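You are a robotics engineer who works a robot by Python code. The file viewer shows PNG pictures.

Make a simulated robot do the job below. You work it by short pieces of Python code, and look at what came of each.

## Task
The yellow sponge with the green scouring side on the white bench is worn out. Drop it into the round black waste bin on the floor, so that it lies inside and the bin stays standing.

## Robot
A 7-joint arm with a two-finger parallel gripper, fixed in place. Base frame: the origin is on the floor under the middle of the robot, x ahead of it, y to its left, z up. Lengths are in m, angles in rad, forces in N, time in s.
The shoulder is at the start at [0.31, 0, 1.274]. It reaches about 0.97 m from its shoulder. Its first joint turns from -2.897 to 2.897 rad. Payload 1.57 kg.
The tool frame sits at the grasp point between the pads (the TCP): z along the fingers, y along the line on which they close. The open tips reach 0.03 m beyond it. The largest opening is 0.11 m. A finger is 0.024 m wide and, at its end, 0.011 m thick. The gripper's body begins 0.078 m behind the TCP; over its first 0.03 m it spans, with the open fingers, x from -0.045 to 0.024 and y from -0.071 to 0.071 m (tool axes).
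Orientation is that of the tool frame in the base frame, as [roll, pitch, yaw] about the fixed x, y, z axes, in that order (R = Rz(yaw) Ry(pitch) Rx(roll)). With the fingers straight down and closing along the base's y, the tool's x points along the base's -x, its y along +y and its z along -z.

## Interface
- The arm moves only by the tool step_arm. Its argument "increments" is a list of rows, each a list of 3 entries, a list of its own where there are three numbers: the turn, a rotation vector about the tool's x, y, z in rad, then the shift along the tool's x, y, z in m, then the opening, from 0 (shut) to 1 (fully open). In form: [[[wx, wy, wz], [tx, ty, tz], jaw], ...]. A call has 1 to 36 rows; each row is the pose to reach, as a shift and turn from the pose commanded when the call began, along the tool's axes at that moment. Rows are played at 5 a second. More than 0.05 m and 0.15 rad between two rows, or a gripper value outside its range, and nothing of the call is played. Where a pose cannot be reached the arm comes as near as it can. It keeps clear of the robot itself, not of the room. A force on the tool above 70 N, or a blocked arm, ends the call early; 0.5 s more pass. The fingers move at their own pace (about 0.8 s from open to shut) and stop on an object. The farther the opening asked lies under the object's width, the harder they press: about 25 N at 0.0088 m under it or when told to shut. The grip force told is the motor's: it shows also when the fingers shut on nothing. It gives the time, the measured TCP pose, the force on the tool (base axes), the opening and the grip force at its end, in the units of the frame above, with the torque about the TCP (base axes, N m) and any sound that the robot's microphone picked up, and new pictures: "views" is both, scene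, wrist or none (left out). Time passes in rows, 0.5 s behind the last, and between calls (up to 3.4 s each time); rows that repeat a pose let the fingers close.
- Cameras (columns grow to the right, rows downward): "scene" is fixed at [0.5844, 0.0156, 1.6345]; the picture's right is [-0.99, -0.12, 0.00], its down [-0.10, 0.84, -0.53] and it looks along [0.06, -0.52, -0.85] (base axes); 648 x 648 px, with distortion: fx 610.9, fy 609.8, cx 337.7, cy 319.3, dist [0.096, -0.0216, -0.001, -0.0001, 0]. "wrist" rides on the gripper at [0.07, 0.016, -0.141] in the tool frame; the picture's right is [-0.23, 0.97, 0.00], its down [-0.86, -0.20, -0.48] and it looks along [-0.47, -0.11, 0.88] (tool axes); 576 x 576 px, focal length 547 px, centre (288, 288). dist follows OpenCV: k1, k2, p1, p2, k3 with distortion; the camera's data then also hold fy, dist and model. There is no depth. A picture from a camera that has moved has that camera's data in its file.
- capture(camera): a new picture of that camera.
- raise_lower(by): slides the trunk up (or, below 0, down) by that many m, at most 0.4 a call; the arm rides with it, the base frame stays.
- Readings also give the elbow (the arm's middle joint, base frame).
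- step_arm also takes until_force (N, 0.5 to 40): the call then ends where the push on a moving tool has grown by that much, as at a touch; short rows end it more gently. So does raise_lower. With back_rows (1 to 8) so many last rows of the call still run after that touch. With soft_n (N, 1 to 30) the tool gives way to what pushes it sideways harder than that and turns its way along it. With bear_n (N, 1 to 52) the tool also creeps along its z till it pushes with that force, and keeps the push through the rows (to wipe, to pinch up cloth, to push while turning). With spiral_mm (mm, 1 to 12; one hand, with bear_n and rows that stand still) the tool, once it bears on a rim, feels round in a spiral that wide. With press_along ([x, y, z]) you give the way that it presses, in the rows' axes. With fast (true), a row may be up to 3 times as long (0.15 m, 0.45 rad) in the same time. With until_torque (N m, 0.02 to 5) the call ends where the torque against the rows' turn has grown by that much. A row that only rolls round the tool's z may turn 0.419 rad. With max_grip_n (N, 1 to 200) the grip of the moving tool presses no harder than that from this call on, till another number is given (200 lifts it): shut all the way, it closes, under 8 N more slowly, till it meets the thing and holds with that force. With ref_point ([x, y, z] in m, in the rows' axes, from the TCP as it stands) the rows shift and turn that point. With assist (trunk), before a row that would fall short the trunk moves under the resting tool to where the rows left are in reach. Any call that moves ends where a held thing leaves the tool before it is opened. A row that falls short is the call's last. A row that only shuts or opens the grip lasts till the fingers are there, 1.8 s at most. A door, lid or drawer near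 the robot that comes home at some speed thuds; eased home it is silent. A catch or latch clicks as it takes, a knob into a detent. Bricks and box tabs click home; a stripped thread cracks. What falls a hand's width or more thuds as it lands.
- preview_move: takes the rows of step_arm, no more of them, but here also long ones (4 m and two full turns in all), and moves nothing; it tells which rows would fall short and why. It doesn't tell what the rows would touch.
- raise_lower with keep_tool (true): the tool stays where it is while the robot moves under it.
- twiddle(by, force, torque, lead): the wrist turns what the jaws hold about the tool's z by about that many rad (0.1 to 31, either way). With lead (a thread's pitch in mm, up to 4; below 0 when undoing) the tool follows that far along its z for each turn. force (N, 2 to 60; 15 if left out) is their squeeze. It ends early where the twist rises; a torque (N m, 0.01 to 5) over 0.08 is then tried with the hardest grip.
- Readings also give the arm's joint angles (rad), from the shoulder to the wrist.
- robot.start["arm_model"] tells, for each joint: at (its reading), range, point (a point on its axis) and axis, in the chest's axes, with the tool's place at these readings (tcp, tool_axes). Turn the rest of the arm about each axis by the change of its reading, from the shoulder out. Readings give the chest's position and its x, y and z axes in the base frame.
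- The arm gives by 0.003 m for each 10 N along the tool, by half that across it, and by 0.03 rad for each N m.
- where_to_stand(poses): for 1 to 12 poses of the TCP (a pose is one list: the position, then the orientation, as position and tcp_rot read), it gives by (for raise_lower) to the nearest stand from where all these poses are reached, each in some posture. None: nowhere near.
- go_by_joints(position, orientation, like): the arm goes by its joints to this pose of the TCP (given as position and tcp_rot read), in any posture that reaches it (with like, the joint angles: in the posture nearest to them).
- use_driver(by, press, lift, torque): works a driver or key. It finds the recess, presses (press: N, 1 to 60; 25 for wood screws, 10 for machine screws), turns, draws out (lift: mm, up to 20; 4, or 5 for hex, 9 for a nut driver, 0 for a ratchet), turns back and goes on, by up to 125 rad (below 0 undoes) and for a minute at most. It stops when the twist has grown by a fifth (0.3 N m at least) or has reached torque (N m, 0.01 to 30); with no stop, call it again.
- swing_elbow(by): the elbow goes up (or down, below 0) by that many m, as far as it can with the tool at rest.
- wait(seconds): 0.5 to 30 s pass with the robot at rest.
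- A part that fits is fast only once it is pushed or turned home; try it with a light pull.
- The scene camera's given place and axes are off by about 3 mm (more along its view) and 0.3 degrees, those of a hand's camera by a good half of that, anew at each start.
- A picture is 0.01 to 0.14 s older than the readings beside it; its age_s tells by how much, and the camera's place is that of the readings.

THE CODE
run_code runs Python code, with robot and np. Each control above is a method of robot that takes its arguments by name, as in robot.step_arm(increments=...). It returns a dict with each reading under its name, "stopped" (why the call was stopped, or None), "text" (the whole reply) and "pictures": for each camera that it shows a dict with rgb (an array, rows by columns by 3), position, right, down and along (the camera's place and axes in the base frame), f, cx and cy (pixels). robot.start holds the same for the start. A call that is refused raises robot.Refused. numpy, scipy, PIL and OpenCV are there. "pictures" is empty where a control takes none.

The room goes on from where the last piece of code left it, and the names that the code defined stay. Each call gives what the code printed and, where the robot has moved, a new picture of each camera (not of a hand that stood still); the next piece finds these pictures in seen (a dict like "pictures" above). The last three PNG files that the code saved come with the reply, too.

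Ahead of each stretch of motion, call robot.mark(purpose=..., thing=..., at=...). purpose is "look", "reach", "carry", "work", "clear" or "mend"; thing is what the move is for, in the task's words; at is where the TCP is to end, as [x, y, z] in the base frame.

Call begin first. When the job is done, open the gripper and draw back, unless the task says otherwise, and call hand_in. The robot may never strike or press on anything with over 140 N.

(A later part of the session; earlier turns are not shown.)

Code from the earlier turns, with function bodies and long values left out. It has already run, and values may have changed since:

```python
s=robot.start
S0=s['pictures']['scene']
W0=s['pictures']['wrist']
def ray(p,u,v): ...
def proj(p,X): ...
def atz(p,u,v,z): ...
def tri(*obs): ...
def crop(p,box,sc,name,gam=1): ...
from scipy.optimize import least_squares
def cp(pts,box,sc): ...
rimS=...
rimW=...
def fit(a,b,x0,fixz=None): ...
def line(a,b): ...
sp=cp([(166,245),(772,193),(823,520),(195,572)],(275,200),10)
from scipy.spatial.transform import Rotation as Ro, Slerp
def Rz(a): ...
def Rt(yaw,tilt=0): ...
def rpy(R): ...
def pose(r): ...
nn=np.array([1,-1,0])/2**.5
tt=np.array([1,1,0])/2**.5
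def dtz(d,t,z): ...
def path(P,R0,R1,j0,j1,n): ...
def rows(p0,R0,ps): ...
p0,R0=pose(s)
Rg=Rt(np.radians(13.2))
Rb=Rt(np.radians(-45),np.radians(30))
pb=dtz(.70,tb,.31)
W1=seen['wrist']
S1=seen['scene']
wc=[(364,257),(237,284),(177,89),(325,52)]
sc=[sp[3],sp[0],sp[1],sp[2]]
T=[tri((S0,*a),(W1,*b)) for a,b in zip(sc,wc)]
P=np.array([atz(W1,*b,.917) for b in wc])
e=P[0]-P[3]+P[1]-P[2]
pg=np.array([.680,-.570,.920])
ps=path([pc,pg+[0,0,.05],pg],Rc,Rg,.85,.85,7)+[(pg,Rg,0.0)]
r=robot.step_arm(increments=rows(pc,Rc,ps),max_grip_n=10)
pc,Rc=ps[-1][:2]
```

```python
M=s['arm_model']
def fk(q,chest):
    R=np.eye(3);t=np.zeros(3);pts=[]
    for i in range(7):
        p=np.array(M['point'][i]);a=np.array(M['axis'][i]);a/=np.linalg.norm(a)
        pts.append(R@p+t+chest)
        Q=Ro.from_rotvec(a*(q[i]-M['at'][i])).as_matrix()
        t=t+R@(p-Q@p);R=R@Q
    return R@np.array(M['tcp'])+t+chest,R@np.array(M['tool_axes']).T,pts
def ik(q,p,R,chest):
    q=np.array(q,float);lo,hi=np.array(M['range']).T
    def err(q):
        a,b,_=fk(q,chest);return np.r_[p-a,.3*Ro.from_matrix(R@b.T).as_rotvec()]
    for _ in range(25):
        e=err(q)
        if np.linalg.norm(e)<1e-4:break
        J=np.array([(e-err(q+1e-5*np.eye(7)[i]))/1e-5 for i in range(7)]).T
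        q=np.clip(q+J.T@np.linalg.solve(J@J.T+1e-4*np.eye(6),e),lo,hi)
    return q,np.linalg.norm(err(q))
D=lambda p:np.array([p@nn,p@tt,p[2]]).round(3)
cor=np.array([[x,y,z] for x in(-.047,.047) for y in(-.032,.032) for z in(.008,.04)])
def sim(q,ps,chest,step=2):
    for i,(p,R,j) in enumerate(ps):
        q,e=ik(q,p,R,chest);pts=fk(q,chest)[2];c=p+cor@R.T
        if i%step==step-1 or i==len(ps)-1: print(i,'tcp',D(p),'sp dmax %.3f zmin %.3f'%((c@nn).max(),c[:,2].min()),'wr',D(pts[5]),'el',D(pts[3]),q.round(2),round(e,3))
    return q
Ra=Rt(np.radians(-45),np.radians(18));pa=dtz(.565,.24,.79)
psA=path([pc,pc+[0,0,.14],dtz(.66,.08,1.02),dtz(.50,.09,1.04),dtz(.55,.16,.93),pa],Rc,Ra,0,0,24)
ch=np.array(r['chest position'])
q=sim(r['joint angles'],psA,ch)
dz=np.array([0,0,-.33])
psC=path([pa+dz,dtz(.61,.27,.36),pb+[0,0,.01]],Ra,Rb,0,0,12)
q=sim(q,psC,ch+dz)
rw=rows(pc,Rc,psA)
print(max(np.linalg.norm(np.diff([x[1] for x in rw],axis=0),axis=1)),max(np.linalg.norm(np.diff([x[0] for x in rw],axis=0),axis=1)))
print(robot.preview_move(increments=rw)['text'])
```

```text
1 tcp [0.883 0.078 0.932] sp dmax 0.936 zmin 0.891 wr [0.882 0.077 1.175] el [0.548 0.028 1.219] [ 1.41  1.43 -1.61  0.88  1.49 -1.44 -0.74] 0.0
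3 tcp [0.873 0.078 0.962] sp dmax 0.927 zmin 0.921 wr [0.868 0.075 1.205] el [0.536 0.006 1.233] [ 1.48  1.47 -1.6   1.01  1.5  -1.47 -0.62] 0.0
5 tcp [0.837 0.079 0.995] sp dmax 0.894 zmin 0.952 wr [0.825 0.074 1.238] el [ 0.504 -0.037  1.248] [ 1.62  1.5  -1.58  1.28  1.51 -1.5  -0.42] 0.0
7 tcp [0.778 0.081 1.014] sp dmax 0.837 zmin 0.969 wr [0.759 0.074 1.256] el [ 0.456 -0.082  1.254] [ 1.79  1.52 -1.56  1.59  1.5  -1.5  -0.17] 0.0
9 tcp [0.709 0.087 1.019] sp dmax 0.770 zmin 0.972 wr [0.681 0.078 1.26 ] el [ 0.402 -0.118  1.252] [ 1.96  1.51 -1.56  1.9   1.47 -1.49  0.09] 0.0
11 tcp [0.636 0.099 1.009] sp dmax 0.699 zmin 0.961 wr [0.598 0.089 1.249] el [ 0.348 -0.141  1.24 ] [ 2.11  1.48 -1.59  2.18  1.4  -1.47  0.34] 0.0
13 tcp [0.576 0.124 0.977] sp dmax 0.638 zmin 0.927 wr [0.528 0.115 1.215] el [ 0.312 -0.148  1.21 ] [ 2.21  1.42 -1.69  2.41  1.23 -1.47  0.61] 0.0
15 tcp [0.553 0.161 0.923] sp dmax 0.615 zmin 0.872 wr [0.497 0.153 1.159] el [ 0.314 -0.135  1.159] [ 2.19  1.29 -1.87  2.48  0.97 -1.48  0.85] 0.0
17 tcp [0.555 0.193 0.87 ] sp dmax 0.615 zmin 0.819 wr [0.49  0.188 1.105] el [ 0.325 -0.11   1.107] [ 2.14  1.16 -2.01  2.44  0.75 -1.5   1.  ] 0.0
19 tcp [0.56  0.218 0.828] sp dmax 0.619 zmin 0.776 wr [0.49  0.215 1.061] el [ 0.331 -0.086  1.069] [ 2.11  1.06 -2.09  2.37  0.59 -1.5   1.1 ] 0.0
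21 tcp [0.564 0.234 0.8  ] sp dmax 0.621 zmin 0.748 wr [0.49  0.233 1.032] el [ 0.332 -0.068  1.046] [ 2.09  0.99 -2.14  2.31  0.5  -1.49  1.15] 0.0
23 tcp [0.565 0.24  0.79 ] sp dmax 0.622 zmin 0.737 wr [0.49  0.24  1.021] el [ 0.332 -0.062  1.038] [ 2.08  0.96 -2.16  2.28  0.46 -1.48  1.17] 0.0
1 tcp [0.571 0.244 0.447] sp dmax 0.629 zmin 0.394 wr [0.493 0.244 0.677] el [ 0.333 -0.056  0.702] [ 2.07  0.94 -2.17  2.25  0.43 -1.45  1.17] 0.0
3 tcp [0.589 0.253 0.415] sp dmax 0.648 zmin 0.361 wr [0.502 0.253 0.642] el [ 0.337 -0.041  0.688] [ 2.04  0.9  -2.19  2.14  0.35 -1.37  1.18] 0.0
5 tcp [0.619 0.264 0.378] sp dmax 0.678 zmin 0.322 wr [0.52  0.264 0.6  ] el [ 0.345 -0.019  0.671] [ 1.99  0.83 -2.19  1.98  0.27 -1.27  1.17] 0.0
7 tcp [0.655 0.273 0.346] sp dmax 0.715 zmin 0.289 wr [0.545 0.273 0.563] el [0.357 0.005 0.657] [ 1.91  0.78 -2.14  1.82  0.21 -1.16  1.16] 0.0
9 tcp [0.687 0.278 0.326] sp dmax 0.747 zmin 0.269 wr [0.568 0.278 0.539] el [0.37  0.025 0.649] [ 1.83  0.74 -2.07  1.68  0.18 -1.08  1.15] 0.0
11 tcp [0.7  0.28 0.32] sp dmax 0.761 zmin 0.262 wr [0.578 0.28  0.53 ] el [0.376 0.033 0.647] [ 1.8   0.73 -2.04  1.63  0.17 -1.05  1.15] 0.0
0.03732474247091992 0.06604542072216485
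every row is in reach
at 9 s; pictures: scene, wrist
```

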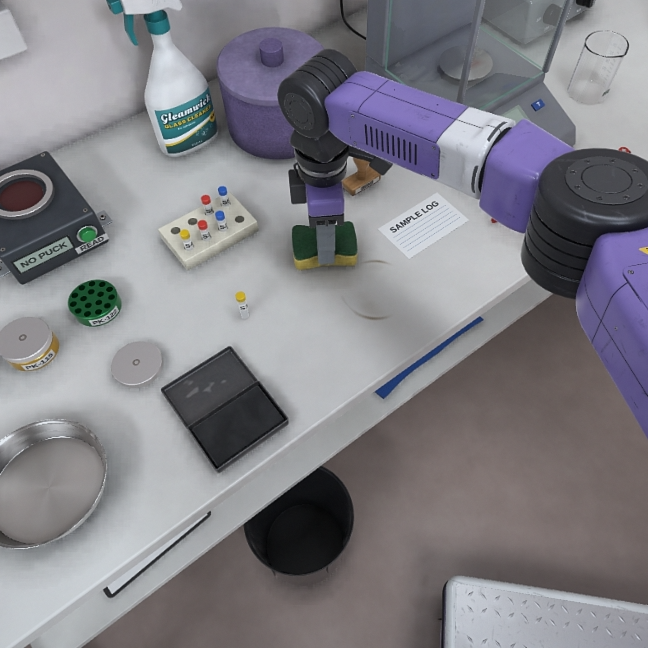

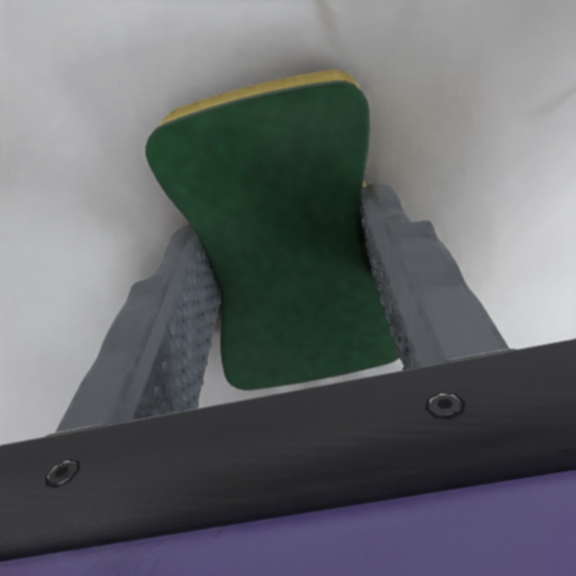

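```python
robot.mark(purpose="carry",thing="yellow sponge to the black waste bin",at=pb.round(3).tolist())
r=robot.step_arm(increments=rw);print(r['text'])
pc,Rc=psA[-1][:2];print(pc,D(np.array(r['position'])),D(np.array(r['elbow'])))
```

```text
clock: 14.8
position: [0.5709, -0.2296, 0.7922]
tcp_rot: [3.14, 0.313, 2.353]
force: [-0.8, 0.5, -0.4]
wrist_torque: [-0.03, -0.01, -0.01]
finger_gap: 0.0372
gripper_force: 8.2
joint angles: [2.075, 0.96, -2.15, 2.288, 0.466, -1.487, 1.178]
elbow: [0.1906, -0.277, 1.0328]
joints allow a turn about the tool's z of: [2.618, -5.061]
trunk travel left (down, up): [-0.449, 0.161]
chest position: [0.3105, -0.0003, 1.2729]
chest axes: [[1.0, 0.0, -0.0003], [0.0, 1.0, 0.0005], [0.0003, -0.0005, 1.0]]
[ 0.56922096 -0.2298097   0.79      ] [0.566 0.241 0.792] [ 0.331 -0.061  1.033]
at 15 s; pictures: scene, wrist
```

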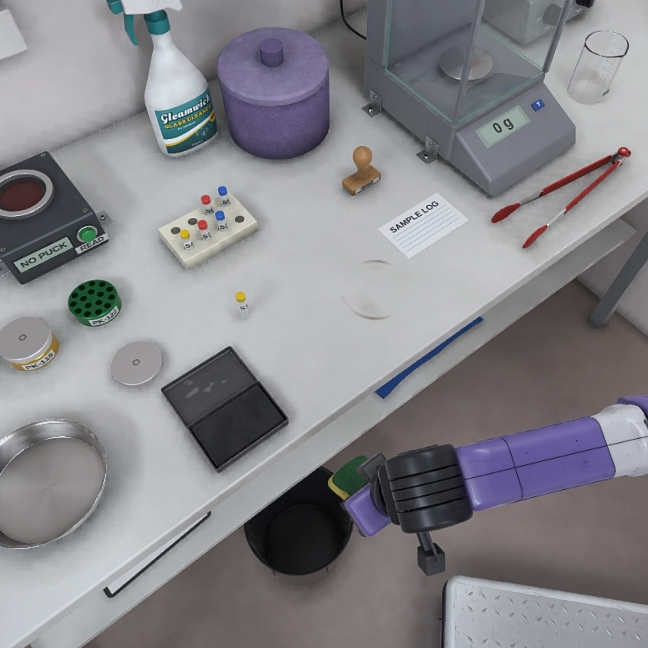

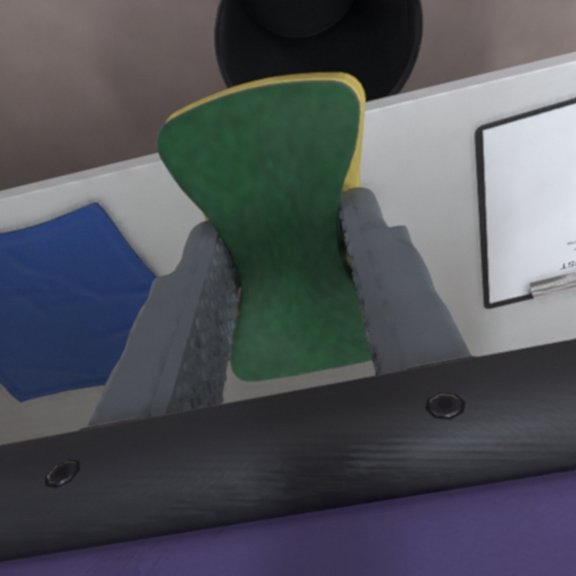

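```python
W2=seen['wrist']
print('blue',tri((S0,383.5,399),(W0,83,104.5),(W2,97,203)))
print('clip',tri((S0,210.5,513.5),(W0,295.5,239),(W2,476,127)))
for z in(.38,.40,.42):
    print(z,[D(atz(W2,u,v,z)) for u,v in[(0,190),(155,153),(368,101),(574,52)]],[D(atz(W2,u,v,z)) for u,v in[(0,198),(574,60)]],[D(atz(S0,u/2,v/2,z)) for u,v in [(487,1048),(643,932)]])
rim2=[(221,0),(214,35),(219,65),(228,87),(421,0),(423,25),(417,62),(397,94)]
def res(x): return [np.linalg.norm(atz(p,u,v,x[2])[:2]-x[:2])-x[3] for p,l in((S0,rimS),(W0,rimW),(W2,rim2)) for u,v in l]
o=least_squares(res,[.71,-.31,.27,.12]);print(o.x,np.abs(o.fun).max(),D(o.x[:3]))
crop(W2,(100,0,576,220),3,'a.png',.6)
```

```text
blue (array([ 0.5553, -0.5591,  0.389 ]), [0.0028, 0.0039, 0.0012])
clip (array([ 0.8788, -0.2715,  0.3763]), [0.0022, 0.0043, 0.0024])
0.38 [array([ 0.748, -0.101,  0.38 ]), array([0.748, 0.082, 0.38 ]), array([0.748, 0.314, 0.38 ]), array([0.749, 0.521, 0.38 ])] [array([ 0.757, -0.107,  0.38 ]), array([0.758, 0.522, 0.38 ])] [array([0.754, 0.387, 0.38 ]), array([0.751, 0.195, 0.38 ])]
0.4 [array([ 0.736, -0.087,  0.4  ]), array([0.737, 0.088, 0.4  ]), array([0.737, 0.312, 0.4  ]), array([0.738, 0.511, 0.4  ])] [array([ 0.746, -0.093,  0.4  ]), array([0.746, 0.512, 0.4  ])] [array([0.748, 0.388, 0.4  ]), array([0.746, 0.199, 0.4  ])]
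0.42 [array([ 0.725, -0.074,  0.42 ]), array([0.726, 0.095, 0.42 ]), array([0.725, 0.31 , 0.42 ]), array([0.726, 0.501, 0.42 ])] [array([ 0.734, -0.079,  0.42 ]), array([0.734, 0.502, 0.42 ])] [array([0.742, 0.388, 0.42 ]), array([0.74 , 0.203, 0.42 ])]
[ 0.71235478 -0.31658518  0.2686869   0.11933029] 0.003021270974033638 [0.728 0.28  0.269]
at 15 s; pictures: a.png
```

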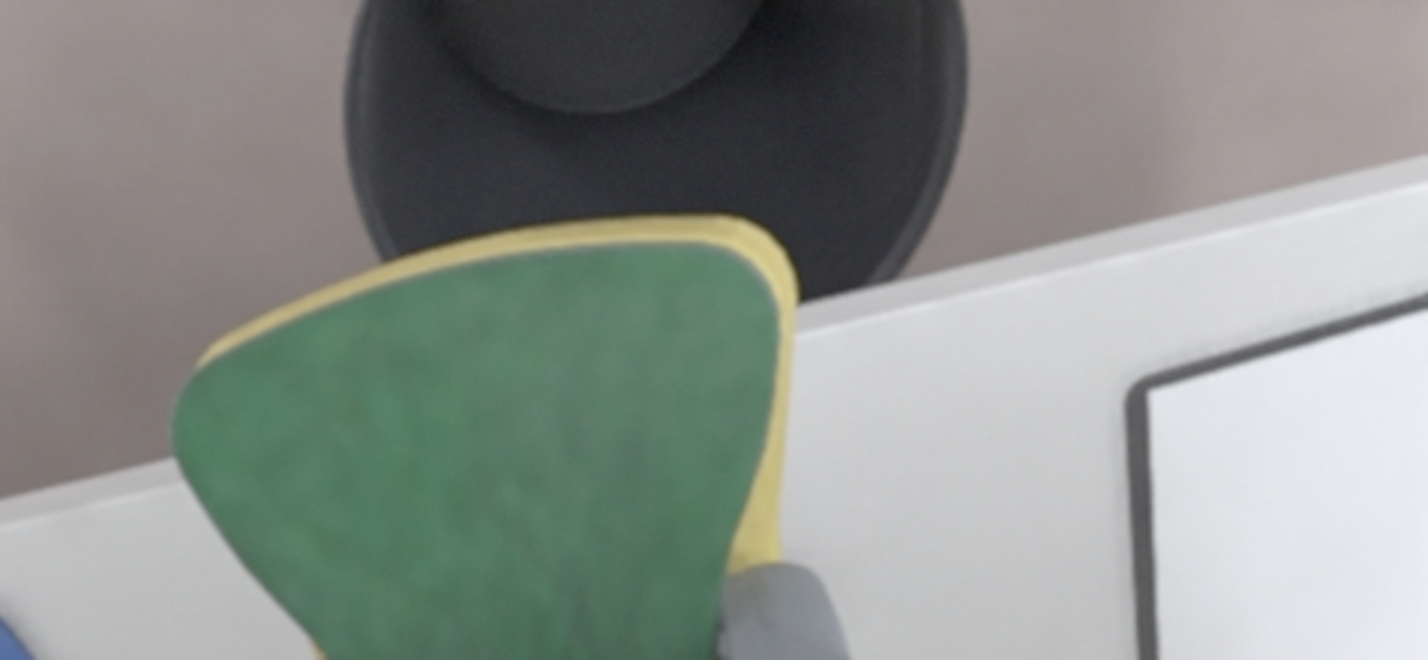

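```python
r1=robot.raise_lower(by=-.33);print(r1['text'])
if r1['stopped'] is None and r1['finger_gap']>.02:
    pc=pc+np.array([0,0,r1['chest position'][2]-r['chest position'][2]])
    psC=path([pc,dtz(.615,.27,.365),pb],Rc,Rb,0,0,10)
    r=robot.step_arm(increments=rows(pc,Rc,psC));print(r['text'])
    pc,Rc=psC[-1][:2];print(pc,D(np.array(r['position'])),D(np.array(r['elbow'])))
```

```text
clock: 19.2
position: [0.57, -0.2303, 0.4621]
tcp_rot: [3.14, 0.317, 2.355]
force: [0.0, -0.2, 0.5]
wrist_torque: [0.0, -0.03, 0.02]
finger_gap: 0.0372
gripper_force: 8.1
joint angles: [2.072, 0.967, -2.15, 2.293, 0.468, -1.487, 1.183]
elbow: [0.1921, -0.2843, 0.7093]
trunk travel left (down, up): [-0.119, 0.491]
chest position: [0.31, -0.0007, 0.9416]
chest axes: [[1.0, 0.0, -0.0003], [0.0, 1.0, 0.0005], [0.0003, -0.0005, 1.0]]
clock: 21.6
position: [0.6949, -0.2964, 0.3117]
tcp_rot: [3.139, 0.524, 2.356]
force: [0.2, -0.4, -0.8]
wrist_torque: [0.0, -0.01, 0.02]
finger_gap: 0.0372
gripper_force: 7.9
joint angles: [1.798, 0.717, -2.044, 1.607, 0.159, -1.028, 1.152]
elbow: [0.2916, -0.2362, 0.6482]
joints allow a turn about the tool's z of: [2.618, -5.061]
trunk travel left (down, up): [-0.119, 0.491]
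chest position: [0.3101, -0.0007, 0.9418]
chest axes: [[1.0, 0.0, -0.0004], [0.0, 1.0, 0.0004], [0.0004, -0.0004, 1.0]]
[ 0.69297475 -0.29697475  0.31      ] [0.701 0.282 0.312] [0.373 0.039 0.648]
at 22 s; pictures: scene, wrist
```

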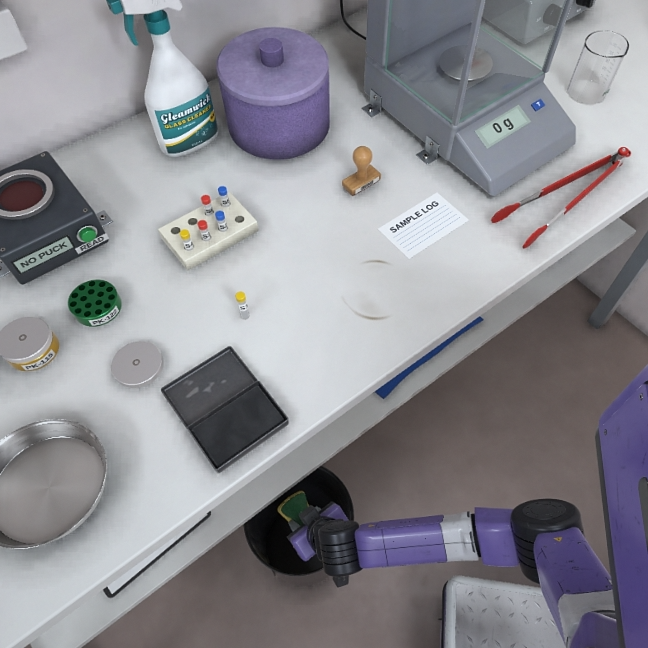

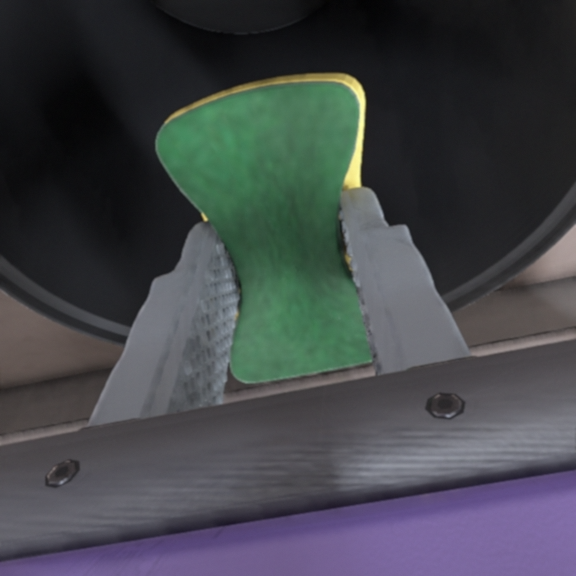

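```python
pe=dtz(.55,.21,.49)
robot.mark(purpose="clear",thing="yellow sponge in the black waste bin",at=pe.round(3).tolist())
psD=[(pc,Rc,1.0)]+path([pc,dtz(.615,.27,.37),pe],Rc,Ra,1,1,10)
r=robot.step_arm(increments=rows(pc,Rc,psD));print(r['text'])
pc,Rc=psD[-1][:2]
S3=robot.capture(camera='scene')['pictures']['scene']
crop(S3,(230,450,370,600),7,'a.png',0.6)
```

```text
clock: 24.8
position: [0.5371, -0.2396, 0.4921]
tcp_rot: [-3.14, 0.317, 2.355]
force: [-0.6, -0.3, -0.2]
wrist_torque: [-0.01, -0.02, 0.02]
finger_gap: 0.1101
gripper_force: 0.2
joint angles: [2.171, 1.038, -2.152, 2.396, 0.513, -1.496, 1.159]
elbow: [0.1571, -0.2799, 0.7327]
joints allow a turn about the tool's z of: [2.618, -5.061]
trunk travel left (down, up): [-0.119, 0.491]
chest position: [0.3098, -0.0016, 0.9434]
chest axes: [[1.0, 0.0, -0.0002], [0.0, 1.0, 0.0005], [0.0002, -0.0005, 1.0]]
at 25 s; pictures: scene, wrist, a.png
```

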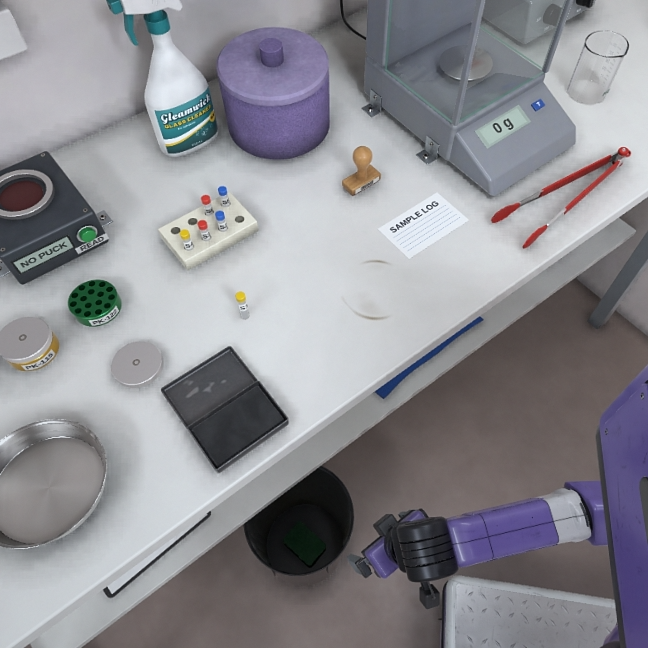

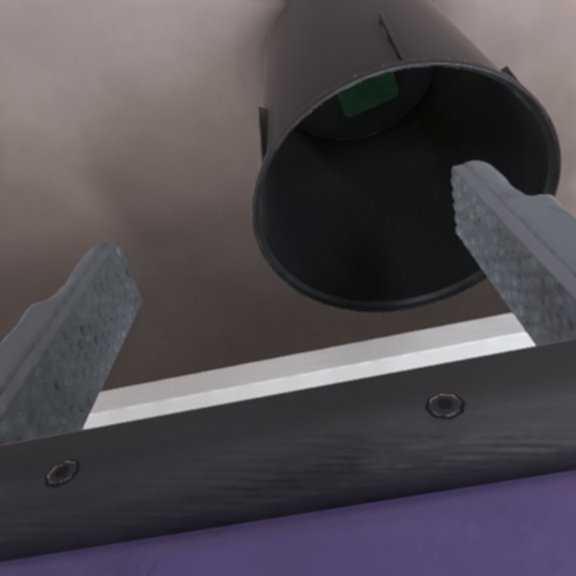

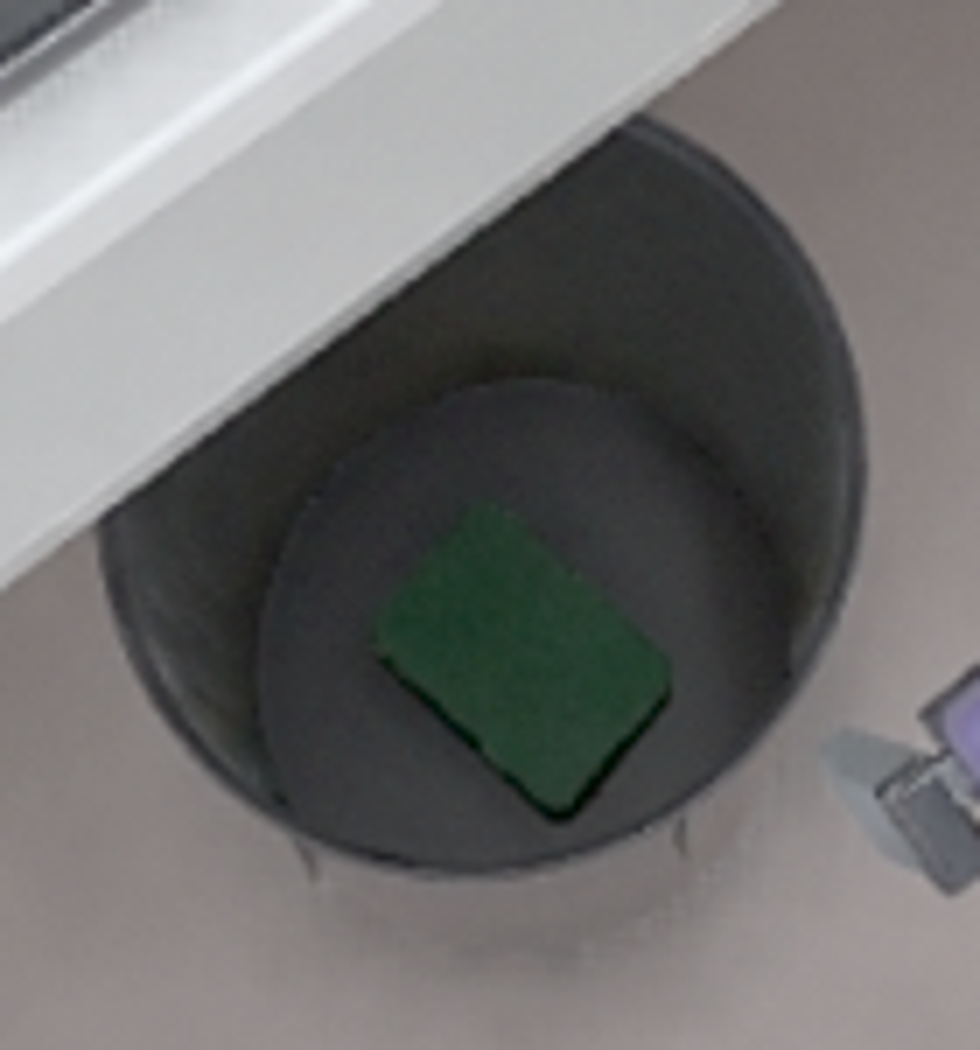

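Request:
hand_in()

```text
Handed in.
```

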